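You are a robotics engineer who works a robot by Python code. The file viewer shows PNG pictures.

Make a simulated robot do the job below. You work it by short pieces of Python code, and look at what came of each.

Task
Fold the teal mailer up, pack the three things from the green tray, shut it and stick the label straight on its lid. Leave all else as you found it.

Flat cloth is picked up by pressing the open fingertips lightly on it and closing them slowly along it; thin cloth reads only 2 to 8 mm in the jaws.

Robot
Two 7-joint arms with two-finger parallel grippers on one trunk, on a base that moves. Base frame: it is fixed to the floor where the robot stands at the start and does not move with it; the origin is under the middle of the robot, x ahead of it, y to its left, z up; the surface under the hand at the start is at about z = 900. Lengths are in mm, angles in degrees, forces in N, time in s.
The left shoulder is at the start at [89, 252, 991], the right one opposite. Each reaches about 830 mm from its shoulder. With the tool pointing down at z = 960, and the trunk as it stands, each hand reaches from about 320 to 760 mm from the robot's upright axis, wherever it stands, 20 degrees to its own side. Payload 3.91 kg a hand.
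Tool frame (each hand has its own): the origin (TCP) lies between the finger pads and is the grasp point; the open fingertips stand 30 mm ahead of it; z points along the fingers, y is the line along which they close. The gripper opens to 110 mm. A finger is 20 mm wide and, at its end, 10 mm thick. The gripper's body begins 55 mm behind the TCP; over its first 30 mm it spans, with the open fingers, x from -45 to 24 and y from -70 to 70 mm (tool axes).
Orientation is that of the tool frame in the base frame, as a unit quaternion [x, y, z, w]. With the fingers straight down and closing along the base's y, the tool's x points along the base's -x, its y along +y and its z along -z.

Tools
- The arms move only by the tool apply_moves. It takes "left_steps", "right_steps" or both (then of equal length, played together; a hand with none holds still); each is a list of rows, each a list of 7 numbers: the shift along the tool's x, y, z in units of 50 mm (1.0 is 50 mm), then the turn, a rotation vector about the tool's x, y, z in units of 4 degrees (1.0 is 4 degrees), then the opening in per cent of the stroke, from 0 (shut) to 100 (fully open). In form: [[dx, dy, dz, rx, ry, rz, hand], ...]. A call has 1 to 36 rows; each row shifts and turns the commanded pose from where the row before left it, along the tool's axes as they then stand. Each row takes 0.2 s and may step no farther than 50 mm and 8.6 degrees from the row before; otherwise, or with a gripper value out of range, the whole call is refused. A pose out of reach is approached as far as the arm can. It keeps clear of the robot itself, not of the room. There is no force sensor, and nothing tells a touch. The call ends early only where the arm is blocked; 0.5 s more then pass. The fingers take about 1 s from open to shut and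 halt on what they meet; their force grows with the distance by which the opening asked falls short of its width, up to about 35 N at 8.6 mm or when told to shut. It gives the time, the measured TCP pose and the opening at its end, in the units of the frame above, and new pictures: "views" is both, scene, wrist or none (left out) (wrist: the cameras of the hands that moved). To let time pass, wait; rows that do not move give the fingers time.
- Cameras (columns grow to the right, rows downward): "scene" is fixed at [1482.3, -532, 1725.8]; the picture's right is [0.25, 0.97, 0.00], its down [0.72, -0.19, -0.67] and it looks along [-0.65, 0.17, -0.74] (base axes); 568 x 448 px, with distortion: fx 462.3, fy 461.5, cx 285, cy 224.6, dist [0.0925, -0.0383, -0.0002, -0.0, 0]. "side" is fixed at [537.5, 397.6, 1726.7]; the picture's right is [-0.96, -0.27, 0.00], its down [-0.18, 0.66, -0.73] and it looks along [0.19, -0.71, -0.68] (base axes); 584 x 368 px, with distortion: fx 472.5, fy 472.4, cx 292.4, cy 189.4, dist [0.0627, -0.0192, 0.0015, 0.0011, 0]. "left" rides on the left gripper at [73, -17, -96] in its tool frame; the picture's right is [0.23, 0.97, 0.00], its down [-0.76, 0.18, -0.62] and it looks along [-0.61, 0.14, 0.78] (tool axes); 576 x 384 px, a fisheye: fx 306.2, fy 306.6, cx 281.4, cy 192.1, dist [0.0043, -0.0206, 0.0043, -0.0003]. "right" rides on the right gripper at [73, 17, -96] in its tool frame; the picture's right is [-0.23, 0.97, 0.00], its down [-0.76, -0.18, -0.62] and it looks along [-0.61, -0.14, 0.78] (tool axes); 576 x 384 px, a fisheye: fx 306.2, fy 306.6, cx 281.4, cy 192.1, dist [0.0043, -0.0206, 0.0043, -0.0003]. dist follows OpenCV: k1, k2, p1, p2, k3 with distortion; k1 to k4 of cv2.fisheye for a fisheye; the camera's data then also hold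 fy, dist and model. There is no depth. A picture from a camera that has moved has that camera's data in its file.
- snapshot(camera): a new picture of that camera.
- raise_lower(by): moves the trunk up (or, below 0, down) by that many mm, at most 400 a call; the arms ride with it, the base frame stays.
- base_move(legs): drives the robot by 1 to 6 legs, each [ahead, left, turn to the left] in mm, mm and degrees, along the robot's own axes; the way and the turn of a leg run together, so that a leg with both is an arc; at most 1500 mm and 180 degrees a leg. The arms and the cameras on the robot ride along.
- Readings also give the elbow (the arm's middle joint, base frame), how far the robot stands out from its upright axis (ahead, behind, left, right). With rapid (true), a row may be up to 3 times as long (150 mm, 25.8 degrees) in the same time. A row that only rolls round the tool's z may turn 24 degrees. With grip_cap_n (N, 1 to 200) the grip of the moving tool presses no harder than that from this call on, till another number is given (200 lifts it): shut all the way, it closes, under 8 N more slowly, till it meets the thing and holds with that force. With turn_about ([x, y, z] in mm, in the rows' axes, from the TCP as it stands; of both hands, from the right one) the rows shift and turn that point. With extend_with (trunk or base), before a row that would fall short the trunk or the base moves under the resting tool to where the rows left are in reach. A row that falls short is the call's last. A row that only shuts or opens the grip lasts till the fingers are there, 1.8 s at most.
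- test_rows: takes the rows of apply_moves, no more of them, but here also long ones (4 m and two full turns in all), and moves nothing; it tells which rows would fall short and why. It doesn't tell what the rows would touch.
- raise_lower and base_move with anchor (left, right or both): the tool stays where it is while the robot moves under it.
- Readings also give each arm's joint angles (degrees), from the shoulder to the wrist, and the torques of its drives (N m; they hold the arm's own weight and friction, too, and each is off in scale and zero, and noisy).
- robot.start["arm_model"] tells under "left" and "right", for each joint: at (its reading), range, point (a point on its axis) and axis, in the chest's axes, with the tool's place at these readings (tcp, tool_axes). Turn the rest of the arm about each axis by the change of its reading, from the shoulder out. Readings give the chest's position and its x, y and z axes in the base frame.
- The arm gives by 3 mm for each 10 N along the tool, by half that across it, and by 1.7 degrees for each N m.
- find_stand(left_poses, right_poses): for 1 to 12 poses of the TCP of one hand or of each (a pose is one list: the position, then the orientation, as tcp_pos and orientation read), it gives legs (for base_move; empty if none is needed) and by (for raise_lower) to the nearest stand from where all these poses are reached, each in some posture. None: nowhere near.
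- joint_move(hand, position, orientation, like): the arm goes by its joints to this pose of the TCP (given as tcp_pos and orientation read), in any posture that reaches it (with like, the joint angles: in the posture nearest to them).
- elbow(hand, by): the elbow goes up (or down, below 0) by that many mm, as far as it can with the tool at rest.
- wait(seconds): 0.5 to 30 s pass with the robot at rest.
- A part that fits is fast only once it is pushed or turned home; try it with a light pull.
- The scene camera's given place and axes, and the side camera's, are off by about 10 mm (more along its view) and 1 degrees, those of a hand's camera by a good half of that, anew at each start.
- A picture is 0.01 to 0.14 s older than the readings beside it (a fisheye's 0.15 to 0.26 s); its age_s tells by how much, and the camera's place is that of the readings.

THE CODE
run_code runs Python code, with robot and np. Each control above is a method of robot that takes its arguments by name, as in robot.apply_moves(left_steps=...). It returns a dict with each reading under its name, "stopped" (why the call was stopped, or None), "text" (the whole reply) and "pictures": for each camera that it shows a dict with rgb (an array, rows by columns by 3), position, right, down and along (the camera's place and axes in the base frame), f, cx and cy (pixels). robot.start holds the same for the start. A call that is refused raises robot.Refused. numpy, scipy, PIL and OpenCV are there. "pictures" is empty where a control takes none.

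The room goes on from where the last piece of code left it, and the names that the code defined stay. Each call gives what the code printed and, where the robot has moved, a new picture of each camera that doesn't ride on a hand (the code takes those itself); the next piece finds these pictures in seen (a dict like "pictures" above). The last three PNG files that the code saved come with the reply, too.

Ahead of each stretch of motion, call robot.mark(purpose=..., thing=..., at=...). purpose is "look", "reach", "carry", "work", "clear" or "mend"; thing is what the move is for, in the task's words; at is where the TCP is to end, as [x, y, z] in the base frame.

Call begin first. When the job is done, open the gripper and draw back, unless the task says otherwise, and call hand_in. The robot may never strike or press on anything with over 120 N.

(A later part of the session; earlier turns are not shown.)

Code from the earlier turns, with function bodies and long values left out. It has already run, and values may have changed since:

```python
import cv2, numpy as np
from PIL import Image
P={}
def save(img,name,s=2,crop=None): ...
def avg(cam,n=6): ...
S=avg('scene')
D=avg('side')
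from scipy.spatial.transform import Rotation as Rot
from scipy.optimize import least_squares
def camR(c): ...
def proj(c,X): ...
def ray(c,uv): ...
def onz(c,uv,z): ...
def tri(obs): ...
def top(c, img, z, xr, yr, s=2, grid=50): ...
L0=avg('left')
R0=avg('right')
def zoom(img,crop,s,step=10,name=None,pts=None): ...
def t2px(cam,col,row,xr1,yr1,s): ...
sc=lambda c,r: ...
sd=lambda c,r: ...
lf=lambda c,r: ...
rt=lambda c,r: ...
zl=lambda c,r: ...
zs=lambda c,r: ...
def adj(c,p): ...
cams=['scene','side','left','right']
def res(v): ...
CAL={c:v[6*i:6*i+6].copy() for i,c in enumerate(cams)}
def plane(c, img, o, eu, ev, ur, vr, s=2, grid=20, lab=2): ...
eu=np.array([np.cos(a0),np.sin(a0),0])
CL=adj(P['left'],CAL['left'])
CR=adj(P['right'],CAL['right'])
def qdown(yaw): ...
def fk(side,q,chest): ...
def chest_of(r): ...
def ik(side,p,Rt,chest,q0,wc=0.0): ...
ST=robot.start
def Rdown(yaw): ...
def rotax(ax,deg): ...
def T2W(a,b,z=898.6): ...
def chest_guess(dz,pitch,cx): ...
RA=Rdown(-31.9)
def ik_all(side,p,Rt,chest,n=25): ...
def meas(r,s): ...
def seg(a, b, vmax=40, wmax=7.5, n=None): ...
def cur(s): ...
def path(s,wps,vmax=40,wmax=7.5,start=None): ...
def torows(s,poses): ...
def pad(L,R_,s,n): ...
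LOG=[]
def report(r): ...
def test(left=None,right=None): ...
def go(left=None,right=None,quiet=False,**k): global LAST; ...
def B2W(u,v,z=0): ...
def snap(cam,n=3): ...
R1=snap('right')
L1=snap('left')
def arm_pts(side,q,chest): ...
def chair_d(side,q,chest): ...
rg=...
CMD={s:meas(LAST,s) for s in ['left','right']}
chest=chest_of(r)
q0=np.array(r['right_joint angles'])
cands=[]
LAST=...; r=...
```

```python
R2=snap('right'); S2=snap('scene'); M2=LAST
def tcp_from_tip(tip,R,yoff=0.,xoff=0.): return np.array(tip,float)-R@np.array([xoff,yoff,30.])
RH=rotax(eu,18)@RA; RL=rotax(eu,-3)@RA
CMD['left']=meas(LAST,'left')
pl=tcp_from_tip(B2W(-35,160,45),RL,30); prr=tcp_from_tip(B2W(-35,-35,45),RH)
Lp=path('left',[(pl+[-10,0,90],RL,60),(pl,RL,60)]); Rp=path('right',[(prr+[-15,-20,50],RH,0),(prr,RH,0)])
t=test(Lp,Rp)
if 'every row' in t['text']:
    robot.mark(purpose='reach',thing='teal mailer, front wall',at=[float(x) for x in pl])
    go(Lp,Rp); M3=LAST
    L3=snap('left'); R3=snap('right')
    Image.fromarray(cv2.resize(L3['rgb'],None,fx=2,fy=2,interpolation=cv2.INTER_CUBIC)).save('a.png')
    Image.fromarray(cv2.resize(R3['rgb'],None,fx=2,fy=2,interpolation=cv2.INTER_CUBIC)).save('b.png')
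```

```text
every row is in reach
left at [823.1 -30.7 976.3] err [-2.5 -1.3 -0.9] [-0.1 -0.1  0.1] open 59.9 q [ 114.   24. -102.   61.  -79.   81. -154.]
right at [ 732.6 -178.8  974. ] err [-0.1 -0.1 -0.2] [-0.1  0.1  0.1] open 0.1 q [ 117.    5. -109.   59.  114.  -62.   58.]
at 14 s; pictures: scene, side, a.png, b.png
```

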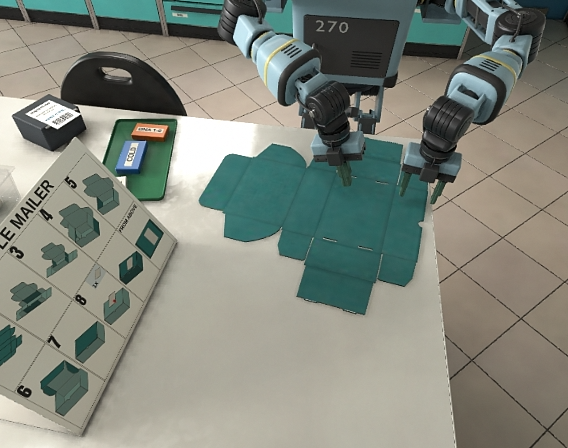

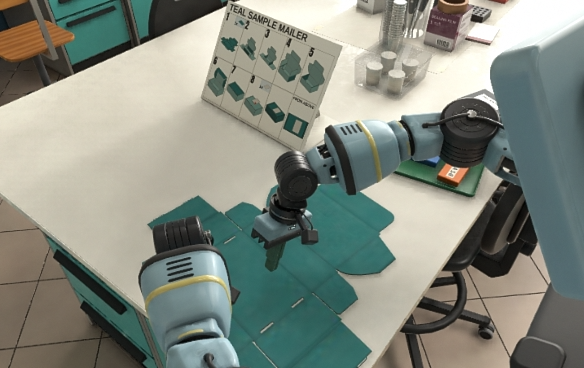

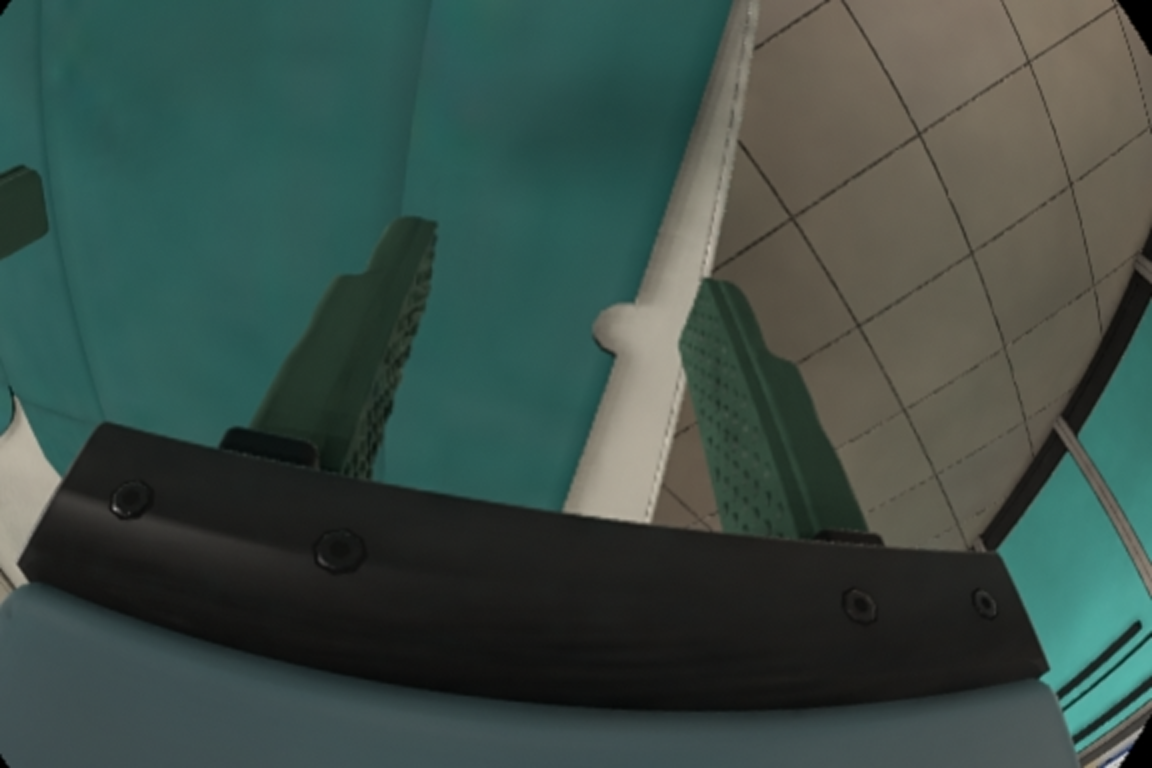

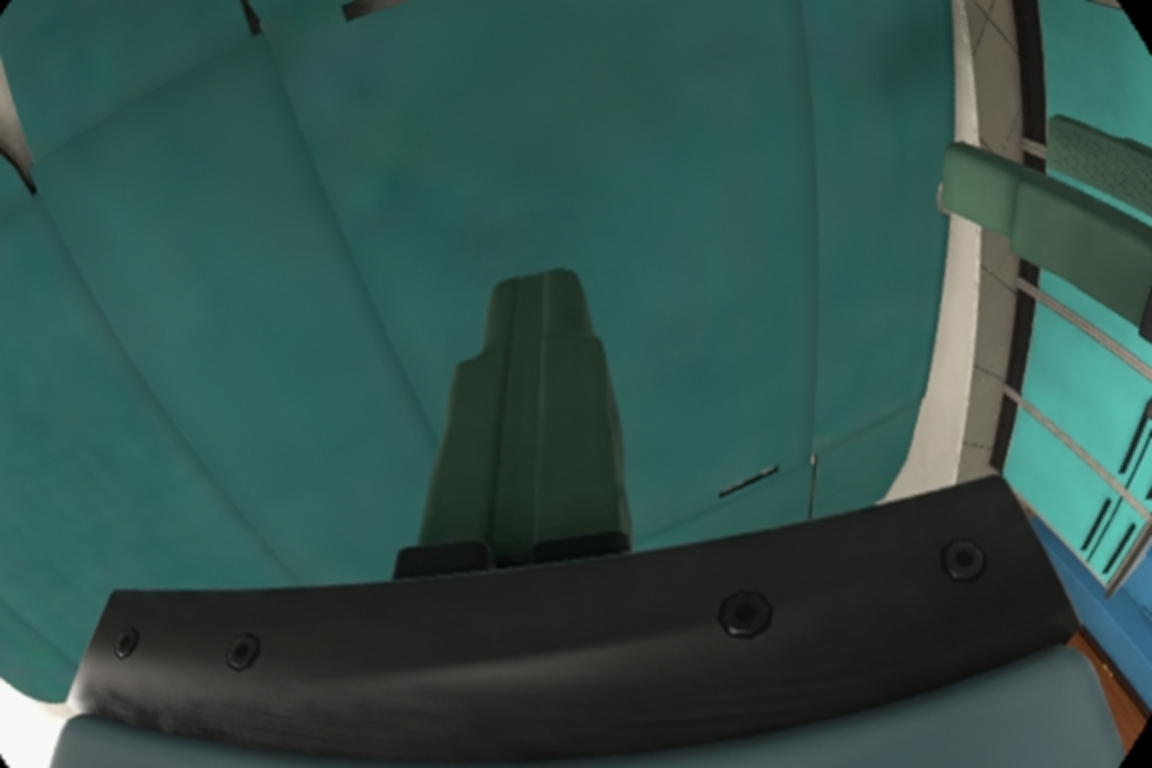

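```python
CMD['left']=(meas(LAST,'left')[0],CMD['left'][1])
def tipcorners(r,s):
    p,R=meas(r,s); g=r[s+'_opening']/2
    return np.array([p+R@np.array([x,y*g,30]) for y in(-1,1) for x in (10,-10)])
a=zoom(L0,(130,85,200,155),8,pts=proj(CL,tipcorners(ST,'left'))); b=zoom(L0,(370,135,440,205),8,pts=proj(CL,tipcorners(ST,'left')))
c=zoom(R0,(125,145,195,215),8,pts=proj(CR,tipcorners(ST,'right'))); d=zoom(R0,(370,95,440,165),8,pts=proj(CR,tipcorners(ST,'right')))
Image.fromarray(np.vstack([np.hstack([a,b]),np.hstack([c,d])])).save('a.png')
pts=np.vstack([proj(L3,tipcorners(M3,'left')),proj(L3,[B2W(u,154.3) for u in range(-80,80,10)]),proj(L3,[B2W(u,76.2) for u in range(-80,80,10)])])
zoom(L3['rgb'],(170,60,400,260),6,name='b.png',pts=pts);
```

```text
at 14 s; pictures: a.png, b.png
```

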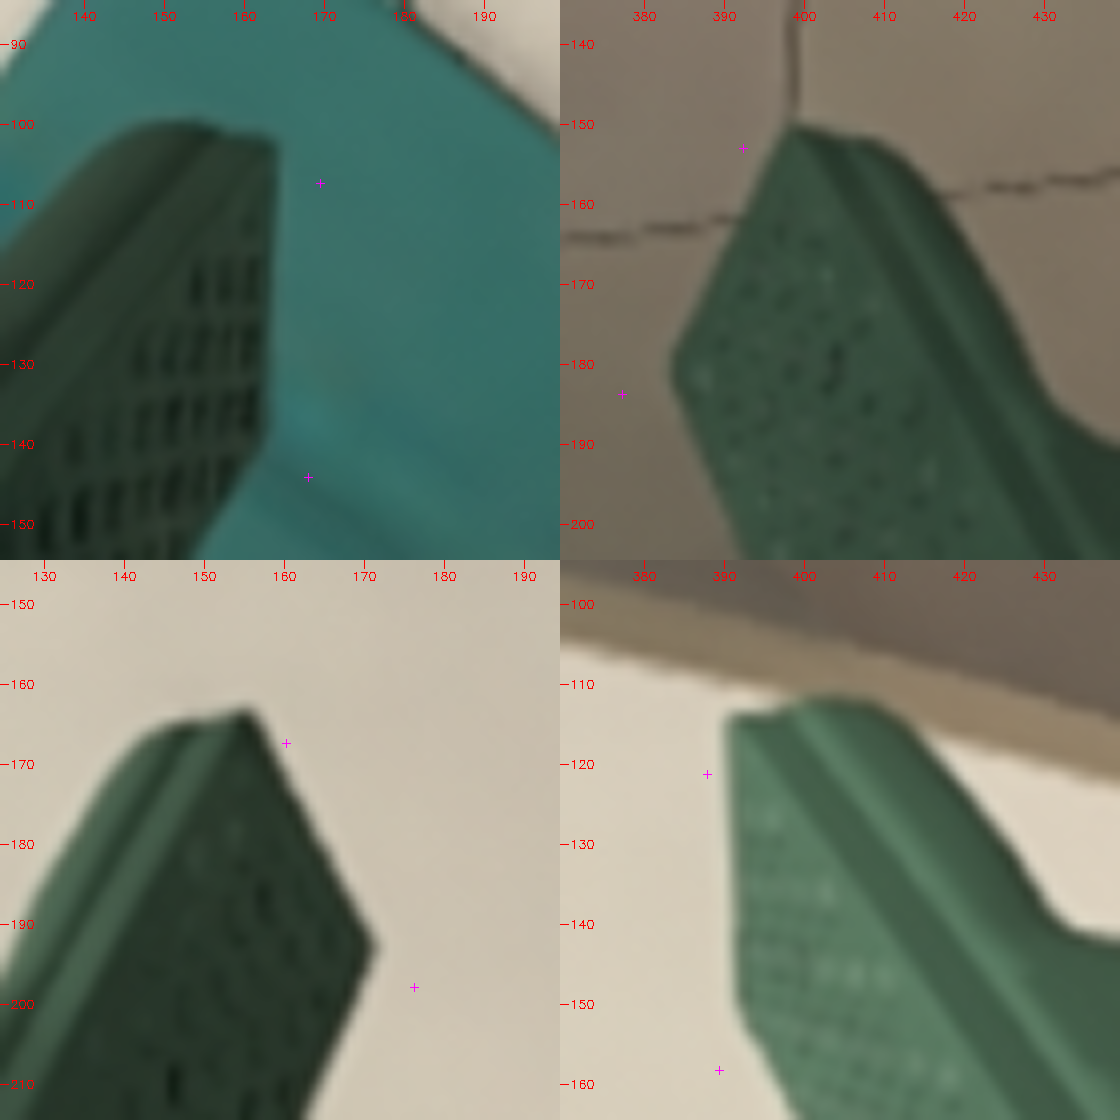

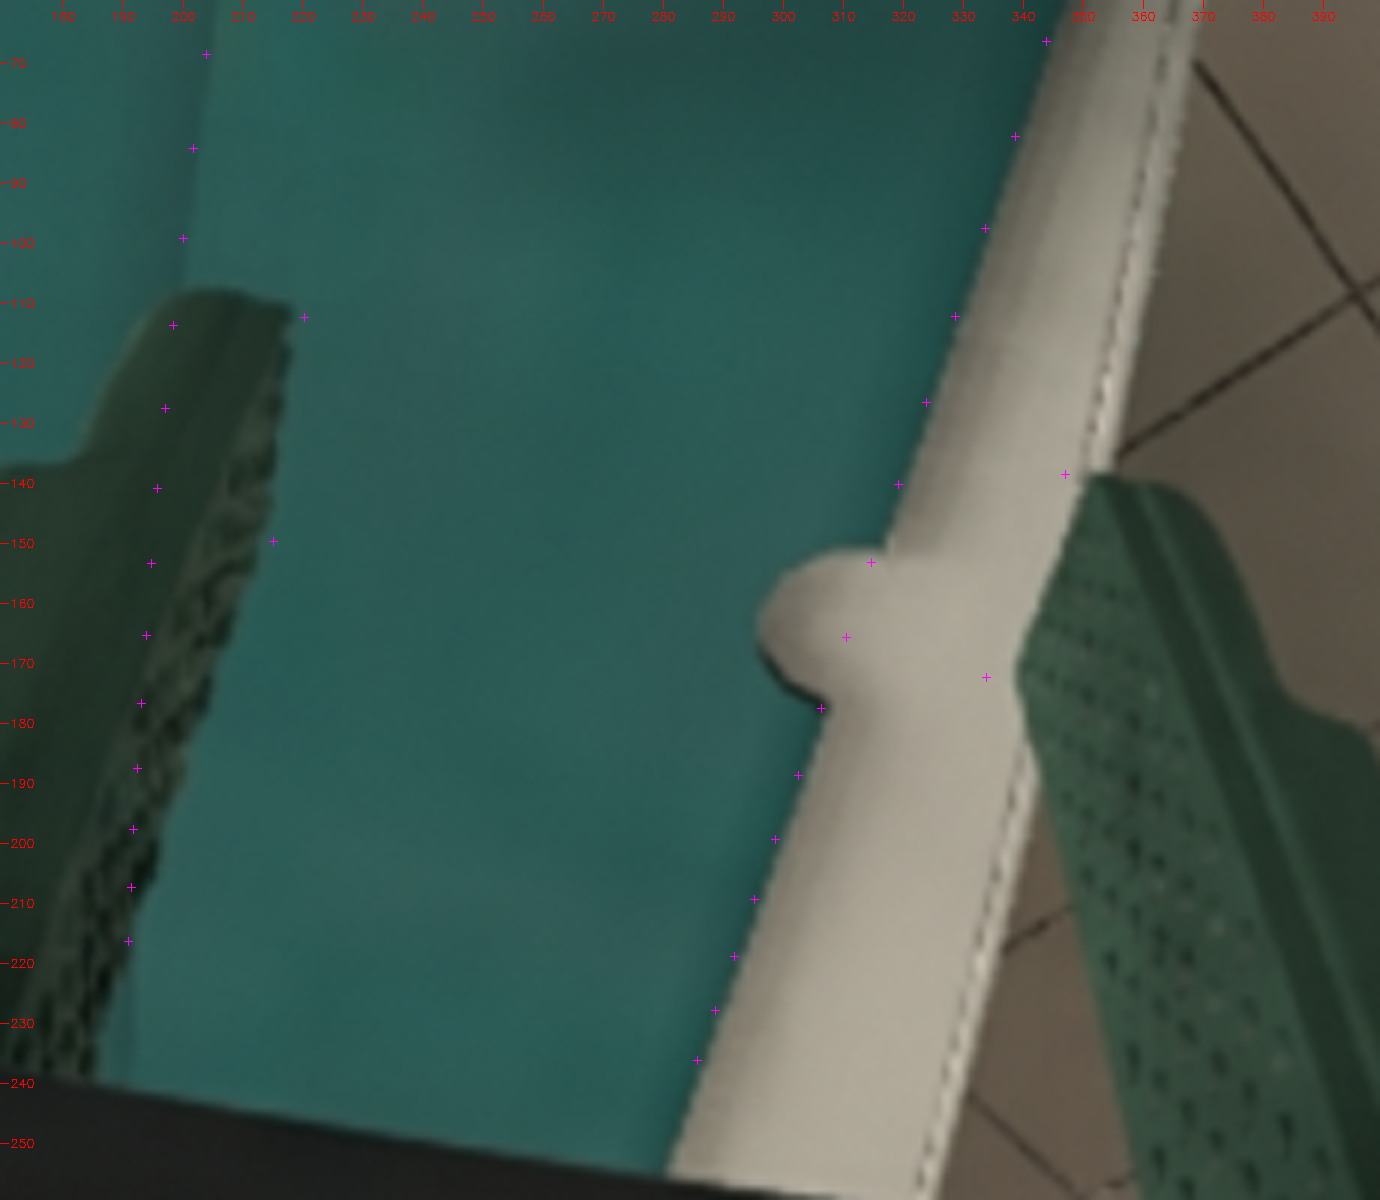

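```python
robot.mark(purpose='reach',thing='teal mailer, front wall',at=[float(x) for x in tcp_from_tip(B2W(-35,160,-2),RL,30)])
def st(r,s):
    p,R=meas(r,s); e=p-CMD[s][0]; return np.round(p,1),np.round(e,1),np.round(r[s+'_joint torques'],1)
Lp=path('left',[(tcp_from_tip(B2W(-35,160,2),RL,30),RL,60)],15); Rp=path('right',[(tcp_from_tip(B2W(-35,-35,6),RH),RH,0)],15)
go(Lp,Rp,quiet=True); print(st(LAST,'left'),st(LAST,'right'))
for i in range(6):
    el=meas(LAST,'left')[0][2]-CMD['left'][0][2]; er=meas(LAST,'right')[0][2]-CMD['right'][0][2]
    Lp=path('left',[(CMD['left'][0]-[0,0,2.5],None,None)]) if el<0.9 else None
    Rp=path('right',[(CMD['right'][0]-[0,0,3],None,None)]) if er<1.5 else None
    if not Lp and not Rp: break
    go(Lp,Rp,quiet=True); print(st(LAST,'left'),st(LAST,'right'))
L4=snap('left'); R4=snap('right'); M4=LAST
zoom(L4['rgb'],(170,60,400,260),5,name='a.png',pts=proj(L4,tipcorners(M4,'left')));
```

```text
(array([825.3, -28.7, 934.6]), array([-0.3,  0.7,  0.4]), array([23.2,  0.9,  6.3, -1. ,  0. ,  0. ,  0.1])) (array([ 734.8, -178.9,  936.8]), array([ 2.1, -0.2,  1.6]), array([20.3,  1. ,  6.7, -1.8,  0.1,  0.2,  0. ]))
(array([826.4, -28.1, 932.5]), array([0.8, 1.3, 0.8]), array([22.9, -0. ,  6.1, -1.1, -0. , -0.1,  0. ])) (array([ 734.9, -178.9,  936.6]), array([ 2.2, -0.2,  1.4]), array([20.2,  0.2,  6.6, -1.8,  0.2,  0.2,  0. ]))
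(array([826.3, -28.1, 932.3]), array([0.7, 1.3, 3.1]), array([21.4, -0.2,  5.1, -0.9,  0. ,  0. ,  0.1])) (array([ 732.8, -178. ,  934. ]), array([0.1, 0.7, 1.8]), array([17.7,  0.2,  5.6, -1.8,  0. ,  0. ,  0. ]))
at 17 s; pictures: scene, side, a.png
```

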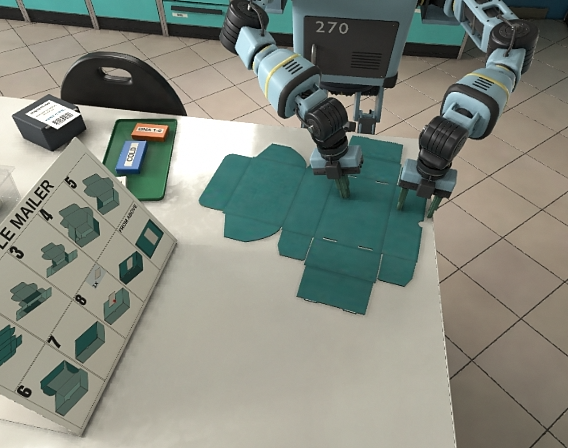

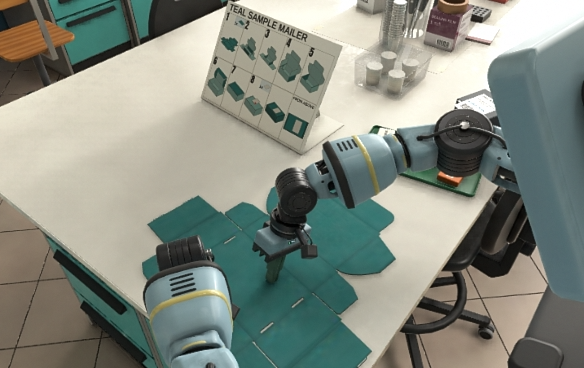

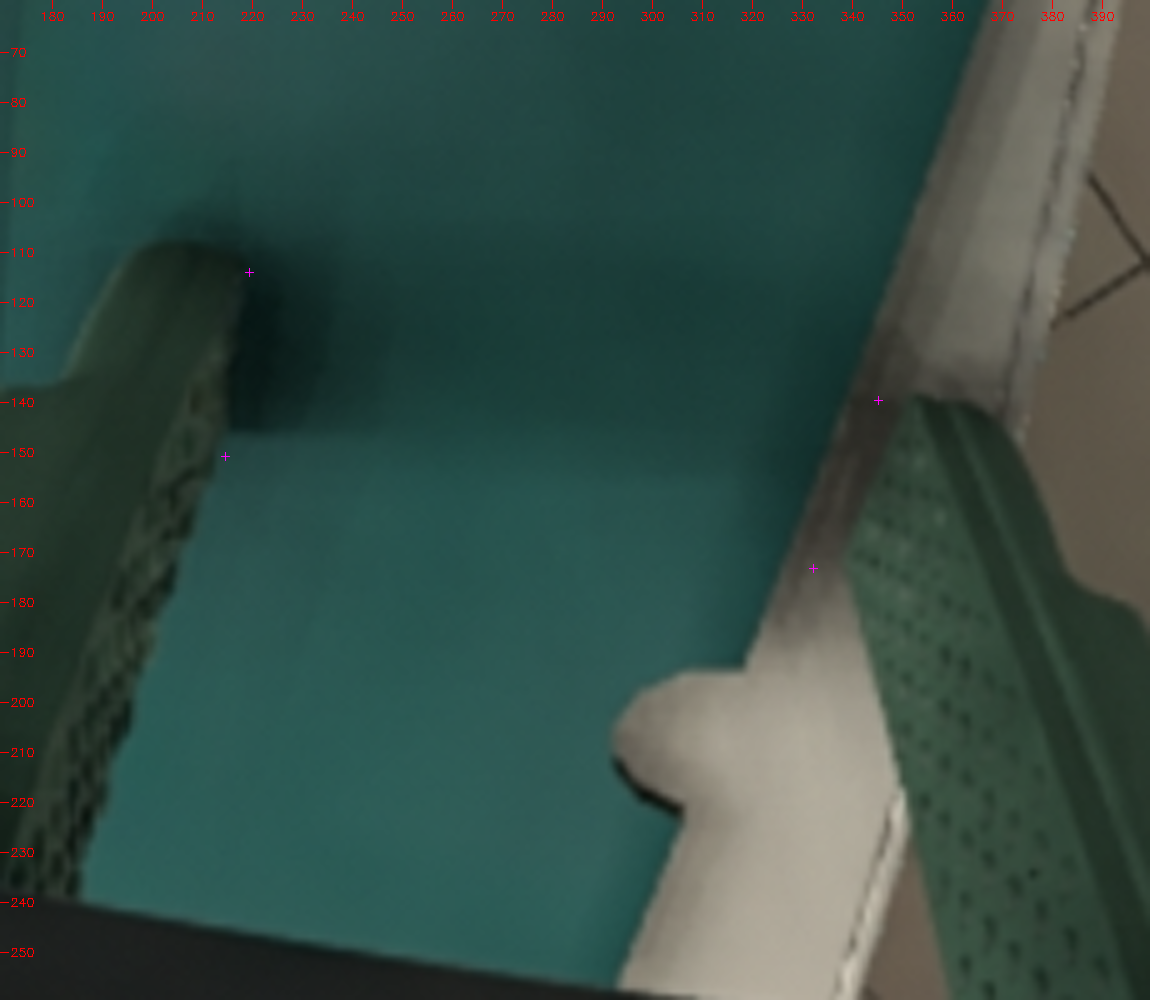

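```python
from scipy.ndimage import map_coordinates
ZT=900.3
VIEWS=[('scene',P['scene'],S),('side',P['side'],D),('left',P['left'],L0),('right',P['right'],R0),('left',L1['raw'],L1['rgb']),('right',R1['raw'],R1['rgb']),
       ('right',R2['raw'],R2['rgb']),('left',L3['raw'],L3['rgb']),('right',R3['raw'],R3['rgb']),('left',L4['raw'],L4['rgb']),('right',R4['raw'],R4['rgb'])]
# straight outline pieces (u0,v0,u1,v1) on the +u side, outward normal to the right of the direction; mirrored to -u
E=[(110,154.5,15,154.5),(188,88,188,132),(280,-18,280,18),(280,59,280,68),(280,-68,280,-59),(275,71.3,208,74.7),(208,-74.7,275,-71.3),(188,-132,188,-88),
   (177,-270,177,-226),(112,-297.5,172,-276),(5,-378,78,-378),(102.5,-355,102.5,-314),(158,150,120,152.5),(184,139.5,166,147.5),(166,-147.5,184,-139.5)]
E=np.array(E,float)
def edge_pts(par):
    out=[];nrm=[]
    for i,e in enumerate(E):
        a,b=e[:2],e[2:]; d=(b-a)/np.linalg.norm(b-a); n=np.array([d[1],-d[0]]); k=max(2,int(np.linalg.norm(b-a)/8))
        for t in np.linspace(0,1,k):
            p=a+(b-a)*t+n*(par[2*i]+par[2*i+1]*(t-.5))
            out+=[p,p*[-1,1]]; nrm+=[n,n*[-1,1]]
    return np.array(out),np.array(nrm)
def blank_w(pose,uv,z):
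    a=np.radians(pose[2]); return np.c_[pose[0]+uv[:,0]*np.cos(a)-uv[:,1]*np.sin(a),pose[1]+uv[:,0]*np.sin(a)+uv[:,1]*np.cos(a),np.broadcast_to(z,len(uv))]
x=np.r_[np.concatenate([CAL[c] for c in cams]),786.3,-160.2,-31.9,np.zeros(2*len(E)),np.zeros(6*len(VIEWS))]
NE=2*len(E)
def cam_i(x,i):
    c,raw,_=VIEWS[i]; k=cams.index(c); return adj(raw,x[6*k:6*k+6]+x[27+NE+6*i:33+NE+6*i])
def zedge(c,X,N): return np.where(((c['position'][:2]-X[:,:2])*N).sum(1)>0,ZT+.1,ZT+2.2)
def model_px(x,i):
    uv,n=edge_pts(x[27:27+NE]); c=cam_i(x,i); X=blank_w(x[24:27],uv,0); N=(blank_w(x[24:27],uv+n,0)-X)[:,:2]; X[:,2]=zedge(c,X,N)
    return c,X,N,proj(c,X)
for it,wd in enumerate([7,4,3]):
    obs=[]
    for i,(cn,raw,img) in enumerate(VIEWS):
        c,X,N,p=model_px(x,i); Tn=np.c_[-N[:,1],N[:,0],np.zeros(len(N))]; tp=proj(c,X+Tn)-p; npx=np.c_[tp[:,1],-tp[:,0]]; npx/=np.linalg.norm(npx,axis=1)[:,None]
        npx*=np.sign(((proj(c,X+np.c_[N,np.zeros(len(N))])-p)*npx).sum(1))[:,None]
        red=img[...,0].astype(float); grn=img[...,1].astype(float); ts=np.arange(-wd-2,wd+2.01,.25); ob=[]
        for j in range(len(p)):
            q=p[j]+ts[:,None]*npx[j]
            if q.min()<2 or q[:,0].max()>img.shape[1]-3 or q[:,1].max()>img.shape[0]-3: continue
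            pr=map_coordinates(red,[q[:,1],q[:,0]],order=1); pg=map_coordinates(grn,[q[:,1],q[:,0]],order=1)
            if not(pg[:4].mean()>1.6*pr[:4].mean() and pr[-4:].mean()>110 and pr[-4:].mean()>0.95*pg[-4:].mean()): continue
            g=np.gradient(pr); k=np.argmax(g); lo=max(0,k-6); hi=min(len(g),k+7); w=np.clip(g[lo:hi],0,None)**2
            ob.append((j,p[j]+(ts[lo:hi]@w/w.sum())*npx[j],npx[j]))
        obs.append(ob)
    def res(x):
        r=[]
        for k in range(4):
            s=1 if k<2 else .5; r+=list(x[6*k:6*k+3]/np.array([7,7,14])/s)+list(x[6*k+3:6*k+6]/(0.8*s))
        r+=list(x[27:27+NE]/2.0)+list(x[27+NE:]/np.tile([.5,.5,.5,.08,.08,.08],len(VIEWS)))
        for i,ob in enumerate(obs):
            if not ob: continue
            p=model_px(x,i)[3]; j=[o[0] for o in ob]; r+=list(((p[j]-np.array([o[1] for o in ob]))*np.array([o[2] for o in ob])).sum(1)/.4)
        return np.array(r)
    s=least_squares(res,x,loss='soft_l1',max_nfev=12); x=s.x; print([len(o) for o in obs],round(s.cost,1))
print(np.round(x[:24].reshape(4,6),2),np.round(x[24:27],2)); print(np.round(x[27:27+NE].reshape(-1,2).T,1)); print(np.round(x[27+NE:].reshape(-1,6),2))
XC=x.copy()
```

```text
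[158, 128, 44, 55, 95, 66, 62, 17, 19, 4, 12] 137.0
[158, 129, 47, 55, 97, 79, 63, 14, 24, 5, 15] 79.5
[158, 130, 49, 56, 103, 79, 66, 14, 26, 4, 15] 55.4
[[10.4   9.5  10.91  0.65 -0.19  0.71]
 [ 2.4  -1.91 11.13  0.48  0.05  0.33]
 [ 1.09  3.19  1.14  0.28 -0.15 -0.02]
 [ 4.72 -1.69  4.6  -0.29 -0.42  0.08]] [ 787.24 -155.88  -31.53]
[[-0.1 -0.1 -0.1 -0.1 -0.3 -0.9 -0.3 -0.  -0.7 -0.5 -1.   0.2 -0.3 -0.4
  -0. ]
 [-0.   0.   0.2 -0.2  0.1 -0.7  0.9  0.1  0.1 -0.1 -0.   0.   0.   0.8
  -0.8]]
[[ 0.03  0.03  0.01  0.01 -0.    0.01]
 [ 0.01 -0.01  0.01  0.    0.    0.  ]
 [ 0.42  0.36  0.97  0.02 -0.09  0.01]
 [-0.22 -0.8   0.14 -0.07  0.03  0.04]
 [-0.47 -1.54 -0.29 -0.05  0.03 -0.02]
 [-0.33  0.19 -0.67  0.13 -0.05 -0.02]
 [ 0.81  0.16  0.93 -0.39  0.06 -0.23]
 [ 1.9   0.68 -0.28  0.05 -0.01  0.01]
 [ 0.36  0.13 -0.39  0.04 -0.09  0.05]
 [-0.93 -0.18  0.06 -0.01  0.04 -0.  ]
 [-0.2  -0.06  0.16  0.02  0.01  0.02]]
at 17 s; pictures: none, as the robot has not moved
```

```python
FO=[(2,ST,'left',[(164,102),(163,139),(398.5,150),(383,181)]),(7,M3,'left',[(218,110.5),None,(351,138),(338.5,171)]),(3,ST,'right',[(156,163),(171.5,193),(390,113.5),(391.5,150)])]
def fres(x,fp):
    r=[]
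    for i,rd,sd_,px in FO:
        cn,raw,_=VIEWS[i]; k=cams.index(cn); c=adj(raw,x[6*k:6*k+6]); p,R=meas(rd,sd_); g=rd[sd_+'_opening']/2+fp[2]
        X=np.array([p+R@np.array([a*fp[1],b*g,fp[0]]) for b in(-1,1) for a in (1,-1)]); q=proj(c,X)
        for j in range(4):
            if px[j]: r+=list((q[j]-px[j])/.8)
    return np.array(r)
s1=least_squares(lambda fp:fres(XC,fp),[30,10,0.]); print(s1.x,np.round(s1.fun*.8,1))
s=least_squares(lambda y:np.r_[res(y[:-3]),fres(y[:-3],y[-3:])],np.r_[XC,s1.x],loss='soft_l1',max_nfev=12); x=s.x[:-3]
print(s.cost,s.x[-3:],np.round(fres(x,s.x[-3:])*.8,1)); print(np.round(x[:24].reshape(4,6),2),np.round(x[24:27],2)); print(np.round(x[27+NE:].reshape(-1,6),2))
```

```text
[33.41201493 10.01120275  3.35835855] [-1.3  2.3 -1.4  1.3 -5.1  1.9 -4.6  1.  -6.4 -1.5 -1.7 -0.4 -2.4 -0.4
 -5.  -1.7 -4.5 -1.4 -2.5 -1.  -2.5 -0.4]
72.30382225769631 [28.86957625  9.56171696  1.39206078] [ 1.5  2.1  1.3  1.  -1.1  1.4 -0.5  0.4 -1.4 -1.6  0.7 -1.3  0.1 -1.4
 -0.9 -0.2 -0.7 -0.5  0.2  0.4  0.1  0.2]
[[ 4.13 10.75  8.69  0.65 -0.35  0.5 ]
 [-1.1  -3.94 12.85  0.46 -0.14  0.16]
 [-0.23  5.31  3.5   0.27  0.07 -0.2 ]
 [ 3.16  0.14  4.86 -0.29 -0.26 -0.11]] [ 789.   -159.44  -31.8 ]
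[[ 0.02  0.03  0.01  0.01 -0.    0.  ]
 [-0.01 -0.02  0.01  0.   -0.    0.  ]
 [ 0.29  0.13  0.21  0.   -0.05 -0.  ]
 [-0.06 -1.55  0.28 -0.09  0.03  0.03]
 [-0.61 -1.6  -1.26 -0.05  0.03 -0.02]
 [-0.12  0.01 -0.35  0.07 -0.06 -0.02]
 [ 1.35  0.15  1.56 -0.43  0.05 -0.24]
 [ 1.33  0.79 -0.3   0.06 -0.    0.01]
 [ 0.57  0.48 -0.2   0.07 -0.13  0.1 ]
 [-1.46 -0.2   0.06 -0.02  0.04 -0.  ]
 [-0.13 -0.03  0.11  0.03 -0.01  0.03]]
at 17 s; pictures: none, as the robot has not moved
```

```python
XC=x.copy(); CAL={c:x[6*i:6*i+6].copy() for i,c in enumerate(cams)}
CS=adj(P['scene'],CAL['scene']); CD=adj(P['side'],CAL['side'])
class Frame:
    def __init__(s,x,y,a): s.x,s.y,s.a=x,y,a; s.R=rotax([0,0,1],a) if a else np.eye(3); s.o=np.array([x,y,ZT]); s.u=s.R[:,0]; s.v=s.R[:,1]
    def w(s,u,v=None,z=None):
        p=np.array(u,float) if v is None else np.array([u,v,z],float)
        return s.o+p@s.R.T
    def b(s,p): return (np.array(p,float)-s.o)@s.R
BF=Frame(789.0,-159.4,-31.8)
def tip(r,s,side=0):
    p,R=meas(r,s); return p+R@np.array([0,side*r[s+'_opening']/2,30])
print(np.round(BF.b(tip(LAST,'left',1)),1),np.round(BF.b(tip(LAST,'right')),1))
robot.mark(purpose='work',thing='teal mailer, front wall',at=[float(a) for a in tcp_from_tip(BF.w(-37,151,0),RL,30)])
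Rp=path('right',[(CMD['right'][0]-[0,0,3],None,None)]*3)
Lp=path('left',[(tcp_from_tip(BF.w(-37,158,-0.6),RL,30),None,None),(tcp_from_tip(BF.w(-37,151,-0.6),RL,30),None,None,3.5)])
go(Lp,Rp); print(st(LAST,'left'),st(LAST,'right'))
print(np.round(BF.b(tip(LAST,'left',1)),1),np.round(BF.b(tip(LAST,'right')),1))
L5=snap('left',1); zoom(L5['rgb'],(270,100,400,230),8,name='a.png',pts=proj(L5,[BF.w(u,154.4,2.3) for u in range(-80,40,10)]));
```

```text
[-37.4 159.7   0.6] [-37.9 -36.2   5.1]
left at [822.8 -33.4 931.8] err [0.7 2.3 0.6] [ 0.1 -0.4  0.2] open 60.2 q [ 110.   23. -103.   59.  -81.   77. -154.]
right at [ 734.  -179.2  933.7] err [ 1.3 -0.5  4.5] [-0.2 -0.1  0. ] open 0.1 q [ 114.    4. -112.   58.  114.  -58.   57.]
(array([822.8, -33.4, 931.8]), array([0.7, 2.3, 0.6]), array([23. , -1.6,  6.7,  0.9,  0.9, -0.2,  0.2])) (array([ 734. , -179.2,  933.7]), array([ 1.3, -0.5,  4.5]), array([16.3,  0.4,  4.1, -1. , -0. ,  0.2,  0. ]))
[-3.760e+01  1.536e+02  1.000e-01] [-36.2 -36.6   4.8]
at 18 s; pictures: scene, side, a.png
```

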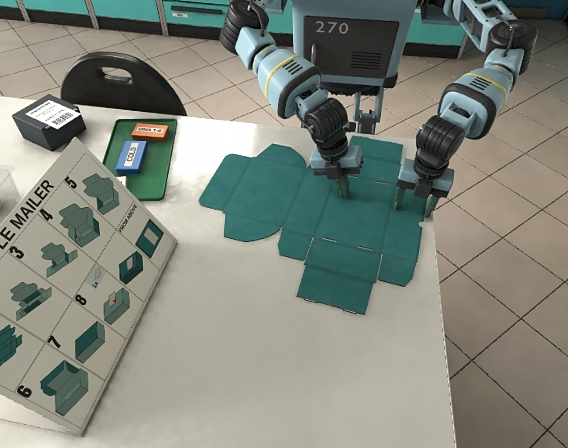

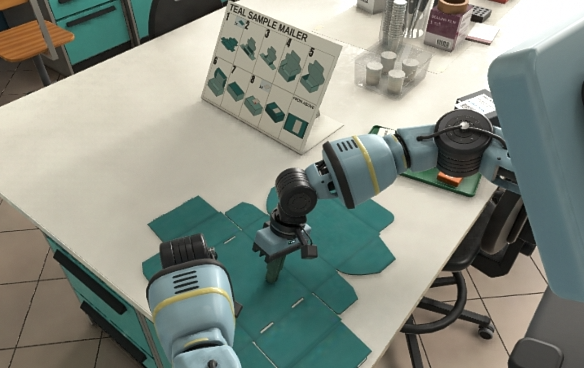

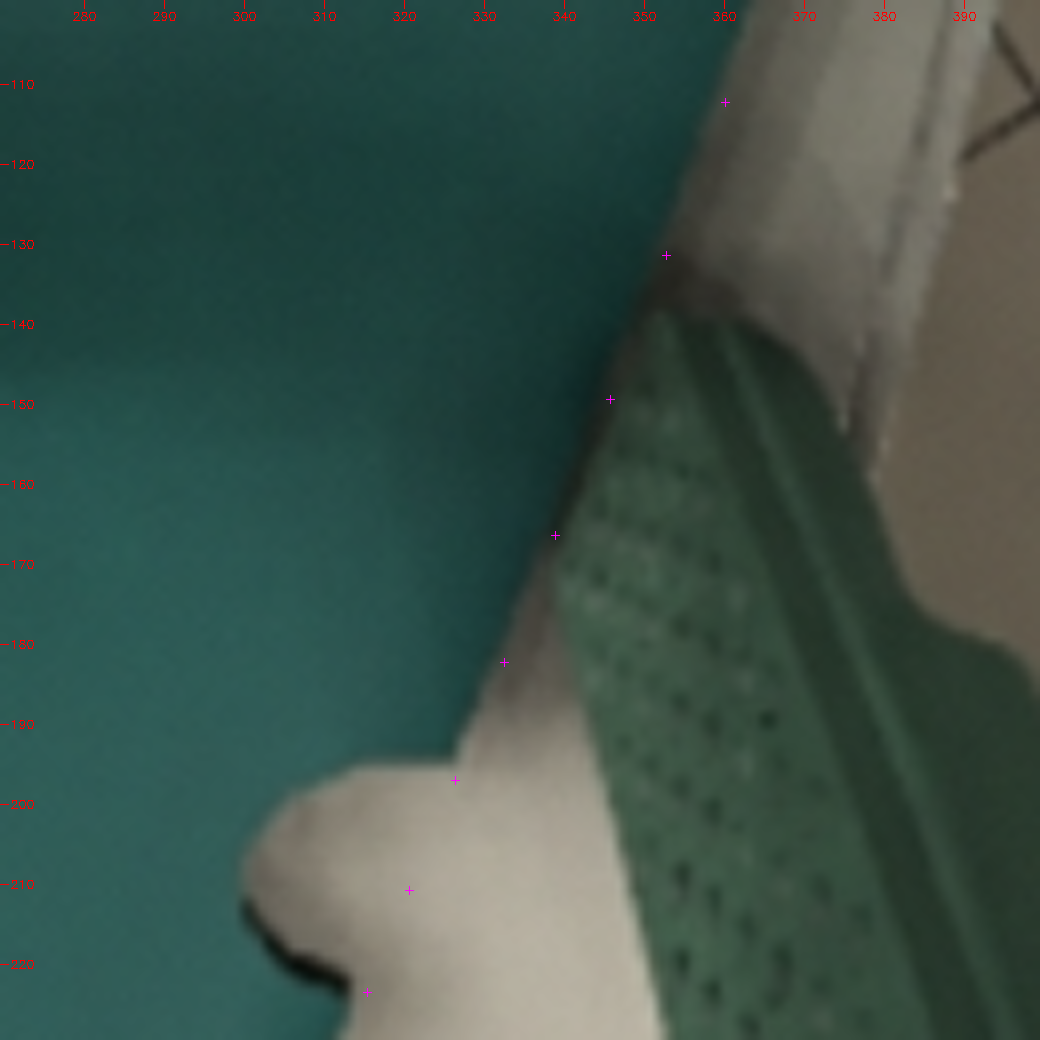

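```python
def arcp(th,r,c=(76.3,1.2),u=-37): return BF.w(u,c[0]+r*np.cos(np.radians(th)),c[1]+r*np.sin(np.radians(th)))
Lp=[(tcp_from_tip(arcp(th,74.3),RL,30),RL,60) for th in [2,7,13,20,28,36,44,52,60,68,75]]
robot.mark(purpose='work',thing='teal mailer, front wall',at=[float(a) for a in Lp[-1][0]])
go(Lp); print(np.round(BF.b(tip(LAST,'left',1)),1),np.round(BF.b(tip(LAST,'right')),1))
def show(*cs,s=1.6,name='a.png'):
    Image.fromarray(np.hstack([cv2.resize(c['rgb'],None,fx=s,fy=s,interpolation=cv2.INTER_CUBIC) for c in cs])).save(name)
Lc=snap('left',1); Rc=snap('right',1); show(Lc,Rc,s=1.4)
```

```text
left at [ 792.7  -81.  1005.3] err [-0.2  1.8  0.5] [-0.2 -0.2  0.1] open 60.1 q [ 116.   18. -101.   61.  -78.   83. -148.]
right at [ 734.  -179.2  933.7] err [ 1.3 -0.5  4.5] [-0.2 -0.1  0. ] open 0.1 q [ 113.    4. -112.   57.  114.  -58.   56.]
[-38.   97.   73.5] [-36.2 -36.6   4.8]
at 20 s; pictures: scene, side, a.png
```

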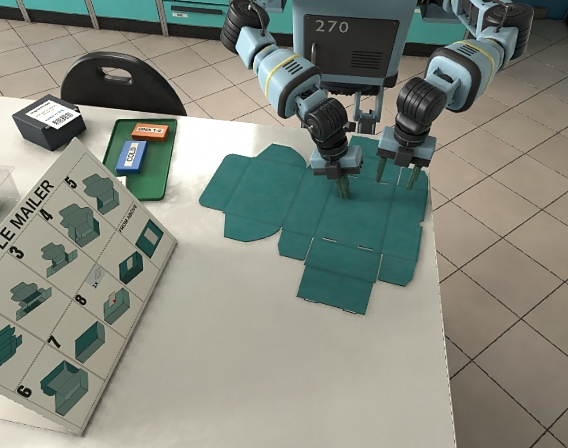

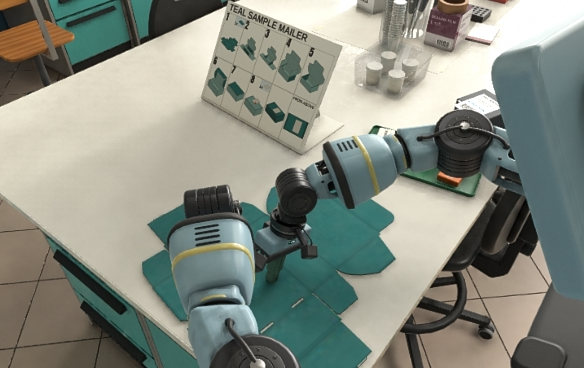

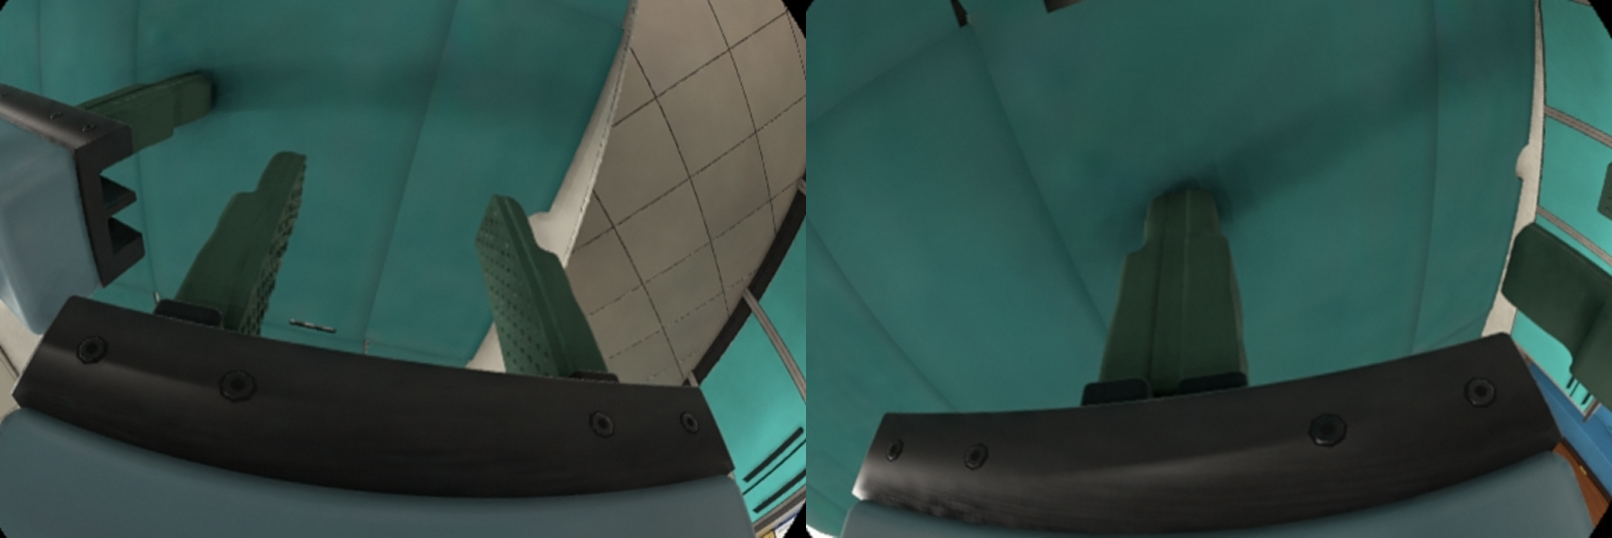

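```python
Rc=snap('right',3); Sc=snap('scene',3)
a=zoom(R4['rgb'],(400,0,576,260),4); b=zoom(Rc['rgb'],(400,0,576,260),4)
Image.fromarray(np.hstack([a,b])).save('a.png')
a=zoom(S,(370,150,450,300),6); b=zoom(Sc['rgb'],(370,150,450,300),6)
Image.fromarray(np.hstack([a,b])).save('b.png')
print(LOG[-1]['text'])
```

```text
clock: 20.5
left_tcp_pos: [792.7, -81.0, 1005.3]
left_orientation: [0.274, 0.961, -0.026, -0.005]
left_opening: 60.1
left_joint angles: [116.4, 18.5, -101.0, 61.2, -78.3, 83.0, -148.0]
left_joint torques: [22.87, 0.0, 6.36, -1.24, -0.01, -0.08, 0.08]
left_elbow: [638.4, 189.3, 1219.3]
right_tcp_pos: [734.0, -179.2, 933.7]
right_orientation: [0.271, 0.95, 0.149, 0.044]
right_opening: 0.1
right_joint angles: [113.0, 3.6, -111.6, 57.3, 114.0, -58.1, 56.5]
right_joint torques: [16.16, 0.47, 3.93, -0.99, -0.04, -0.06, 0.04]
right_elbow: [428.4, -348.7, 1195.6]
left joints allow a turn about the tool's z of: [20.0, -330.0]
trunk travel left (down, up): [-449.0, 65.0]
robot x, y, heading: [167.1, 23.4, -22.2]
stands out: [671.0, 280.0, 404.0, 324.0]
chest position: [195.5, 14.9, 1199.6]
chest axes: [[0.866, -0.355, -0.3523], [0.3793, 0.9253, 0.0001], [0.3259, -0.1337, 0.9359]]
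at 20 s; pictures: a.png, b.png
```

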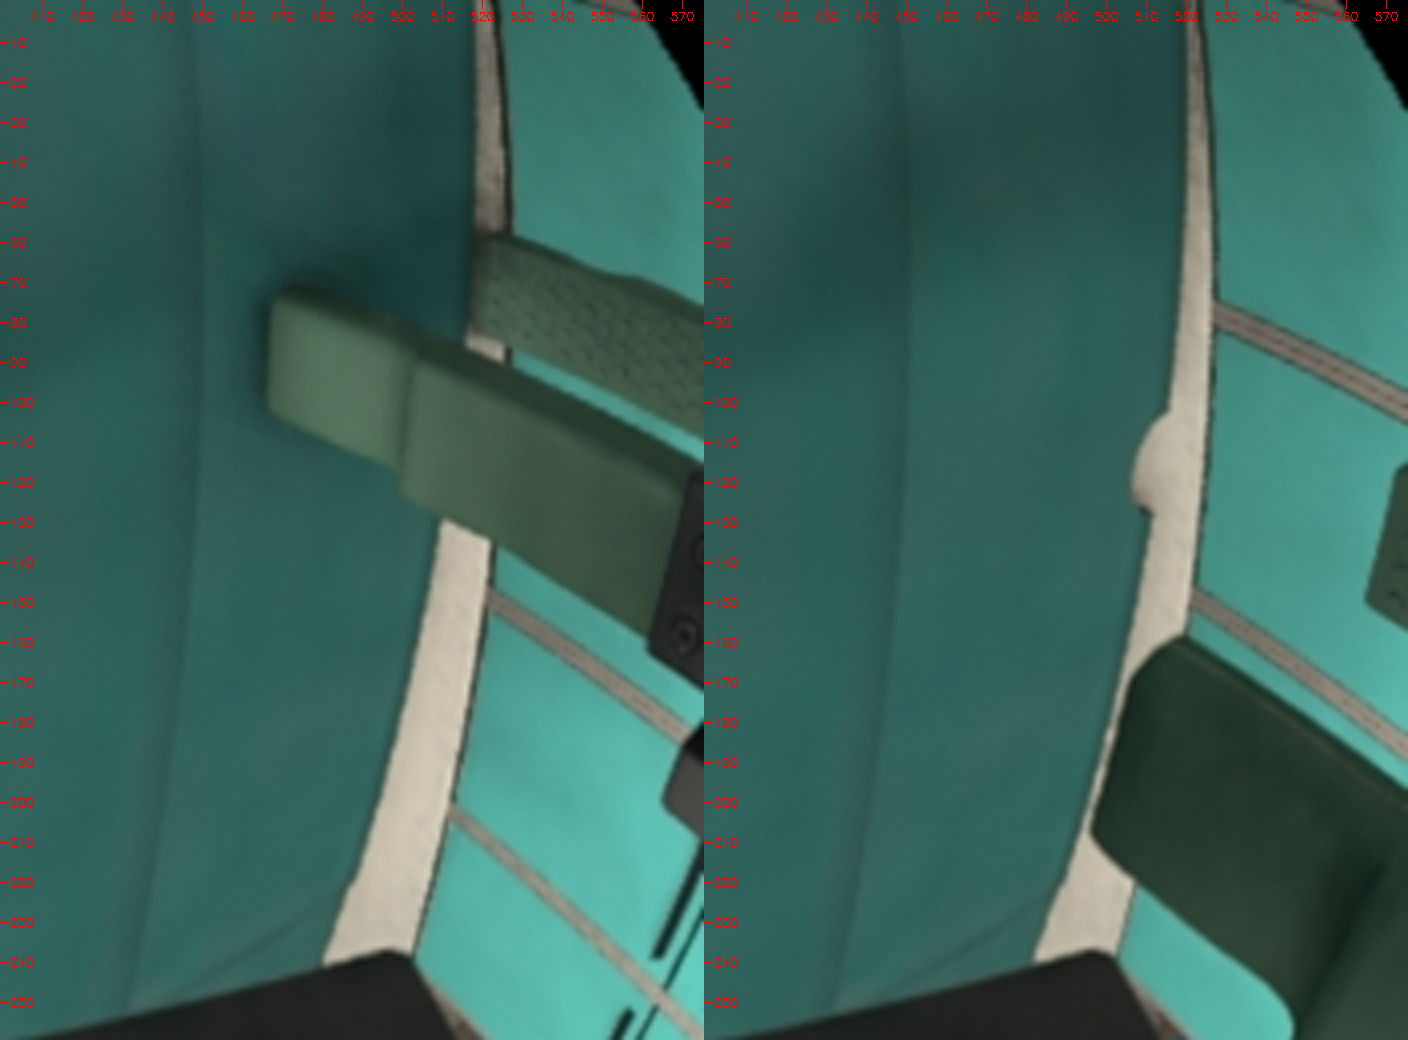

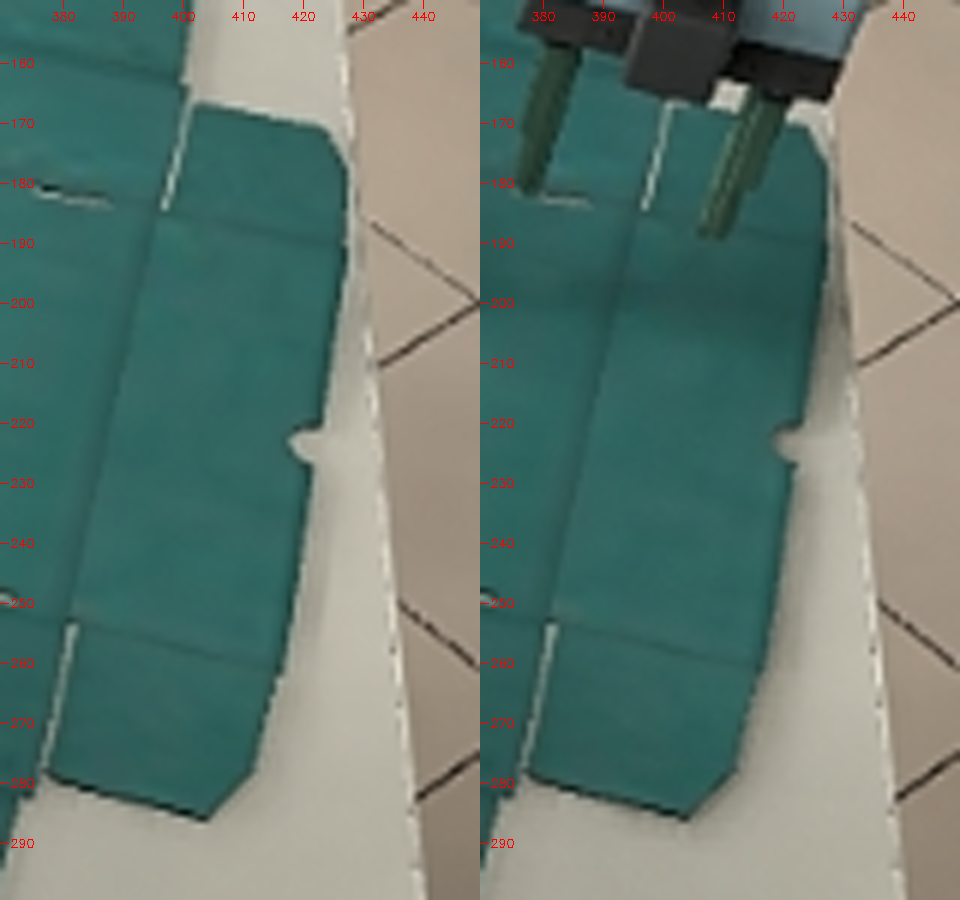

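```python
RA=Rdown(BF.a)
def RLt(al): return rotax(BF.u,-al)@RA
robot.mark(purpose='mend',thing='teal mailer, front wall',at=[float(a) for a in tcp_from_tip(BF.w(-37,149,0),RLt(3),30)])
Lp=path('left',[(tcp_from_tip(BF.w(-37,150,35),RLt(3),30),RLt(3),None),(tcp_from_tip(BF.w(-37,161,12),RLt(3),30),None,None),(tcp_from_tip(BF.w(-37,160,-0.6),RLt(3),30),None,None,7),(tcp_from_tip(BF.w(-37,149,-0.6),RLt(3),30),None,None,4)])
Rp=path('right',[(CMD['right'][0]-[0,0,3],None,None)])
go(Lp,Rp); print(st(LAST,'left'),st(LAST,'right')); print(np.round(BF.b(tip(LAST,'left',1)),1),np.round(BF.b(tip(LAST,'right')),1))
Ra=snap('right',1); La=snap('left',1)
Lp=[(tcp_from_tip(arcp(th,r_),RLt(al),30),RLt(al),60) for th,al,r_ in [(3,4,72.5),(7,9,72.5),(11,15,72.3),(15,22,72),(19,29,71.5),(23,35,71)]]
robot.mark(purpose='work',thing='teal mailer, front wall',at=[float(a) for a in Lp[-1][0]])
go(Lp); print(st(LAST,'left'),st(LAST,'right')); print(np.round(BF.b(tip(LAST,'left',1)),1),np.round(BF.b(tip(LAST,'right')),1))
Lc=snap('left',1); Rc=snap('right',1); show(Lc,Rc,s=1.4); show(La,Ra,s=1.4,name='b.png')
```

```text
left at [822.6 -32.5 932.2] err [1.5 4.9 1. ] [ 0.3 -0.3  0.1] open 60.5 q [ 110.   23. -102.   59.  -82.   77. -154.]
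right at [ 734.  -179.2  933.2] err [ 1.3 -0.5  7. ] [-0.2 -0.1  0. ] open 0.1 q [ 113.    4. -112.   57.  114.  -58.   56.]
(array([822.6, -32.5, 932.2]), array([1.5, 4.9, 1. ]), array([23.8, -3.4,  7. ,  1.3,  1. , -0.4,  0.1])) (array([ 734. , -179.2,  933.2]), array([ 1.3, -0.5,  7. ]), array([14. ,  0. ,  2.9, -0.5, -0.1,  0.1,  0. ]))
[-38.3 154.4   0.6] [-36.2 -36.6   4.3]
left at [830.6 -20.  970.4] err [ 2.3  5.8 -0.6] [ 0.8 -0.5  0.4] open 61.2 q [ 100.   29.  -80.   49.  -66.   83. -172.]
right at [ 733.1 -179.   935.6] err [ 0.4 -0.3  9.4] [-0.  -0.2  0. ] open 0.1 q [ 113.    4. -111.   58.  114.  -58.   57.]
(array([830.6, -20. , 970.4]), array([ 2.3,  5.8, -0.6]), array([23.9, -4.6,  7.4,  5.1,  2.6, -0.3,  0.1])) (array([ 733.1, -179. ,  935.6]), array([ 0.4, -0.3,  9.4]), array([13.1, -0.8,  3. , -0.4, -0.1,  0.4,  0. ]))
[-38.1 149.   28.1] [-37.1 -36.8   6.8]
at 24 s; pictures: scene, side, a.png, b.png
```

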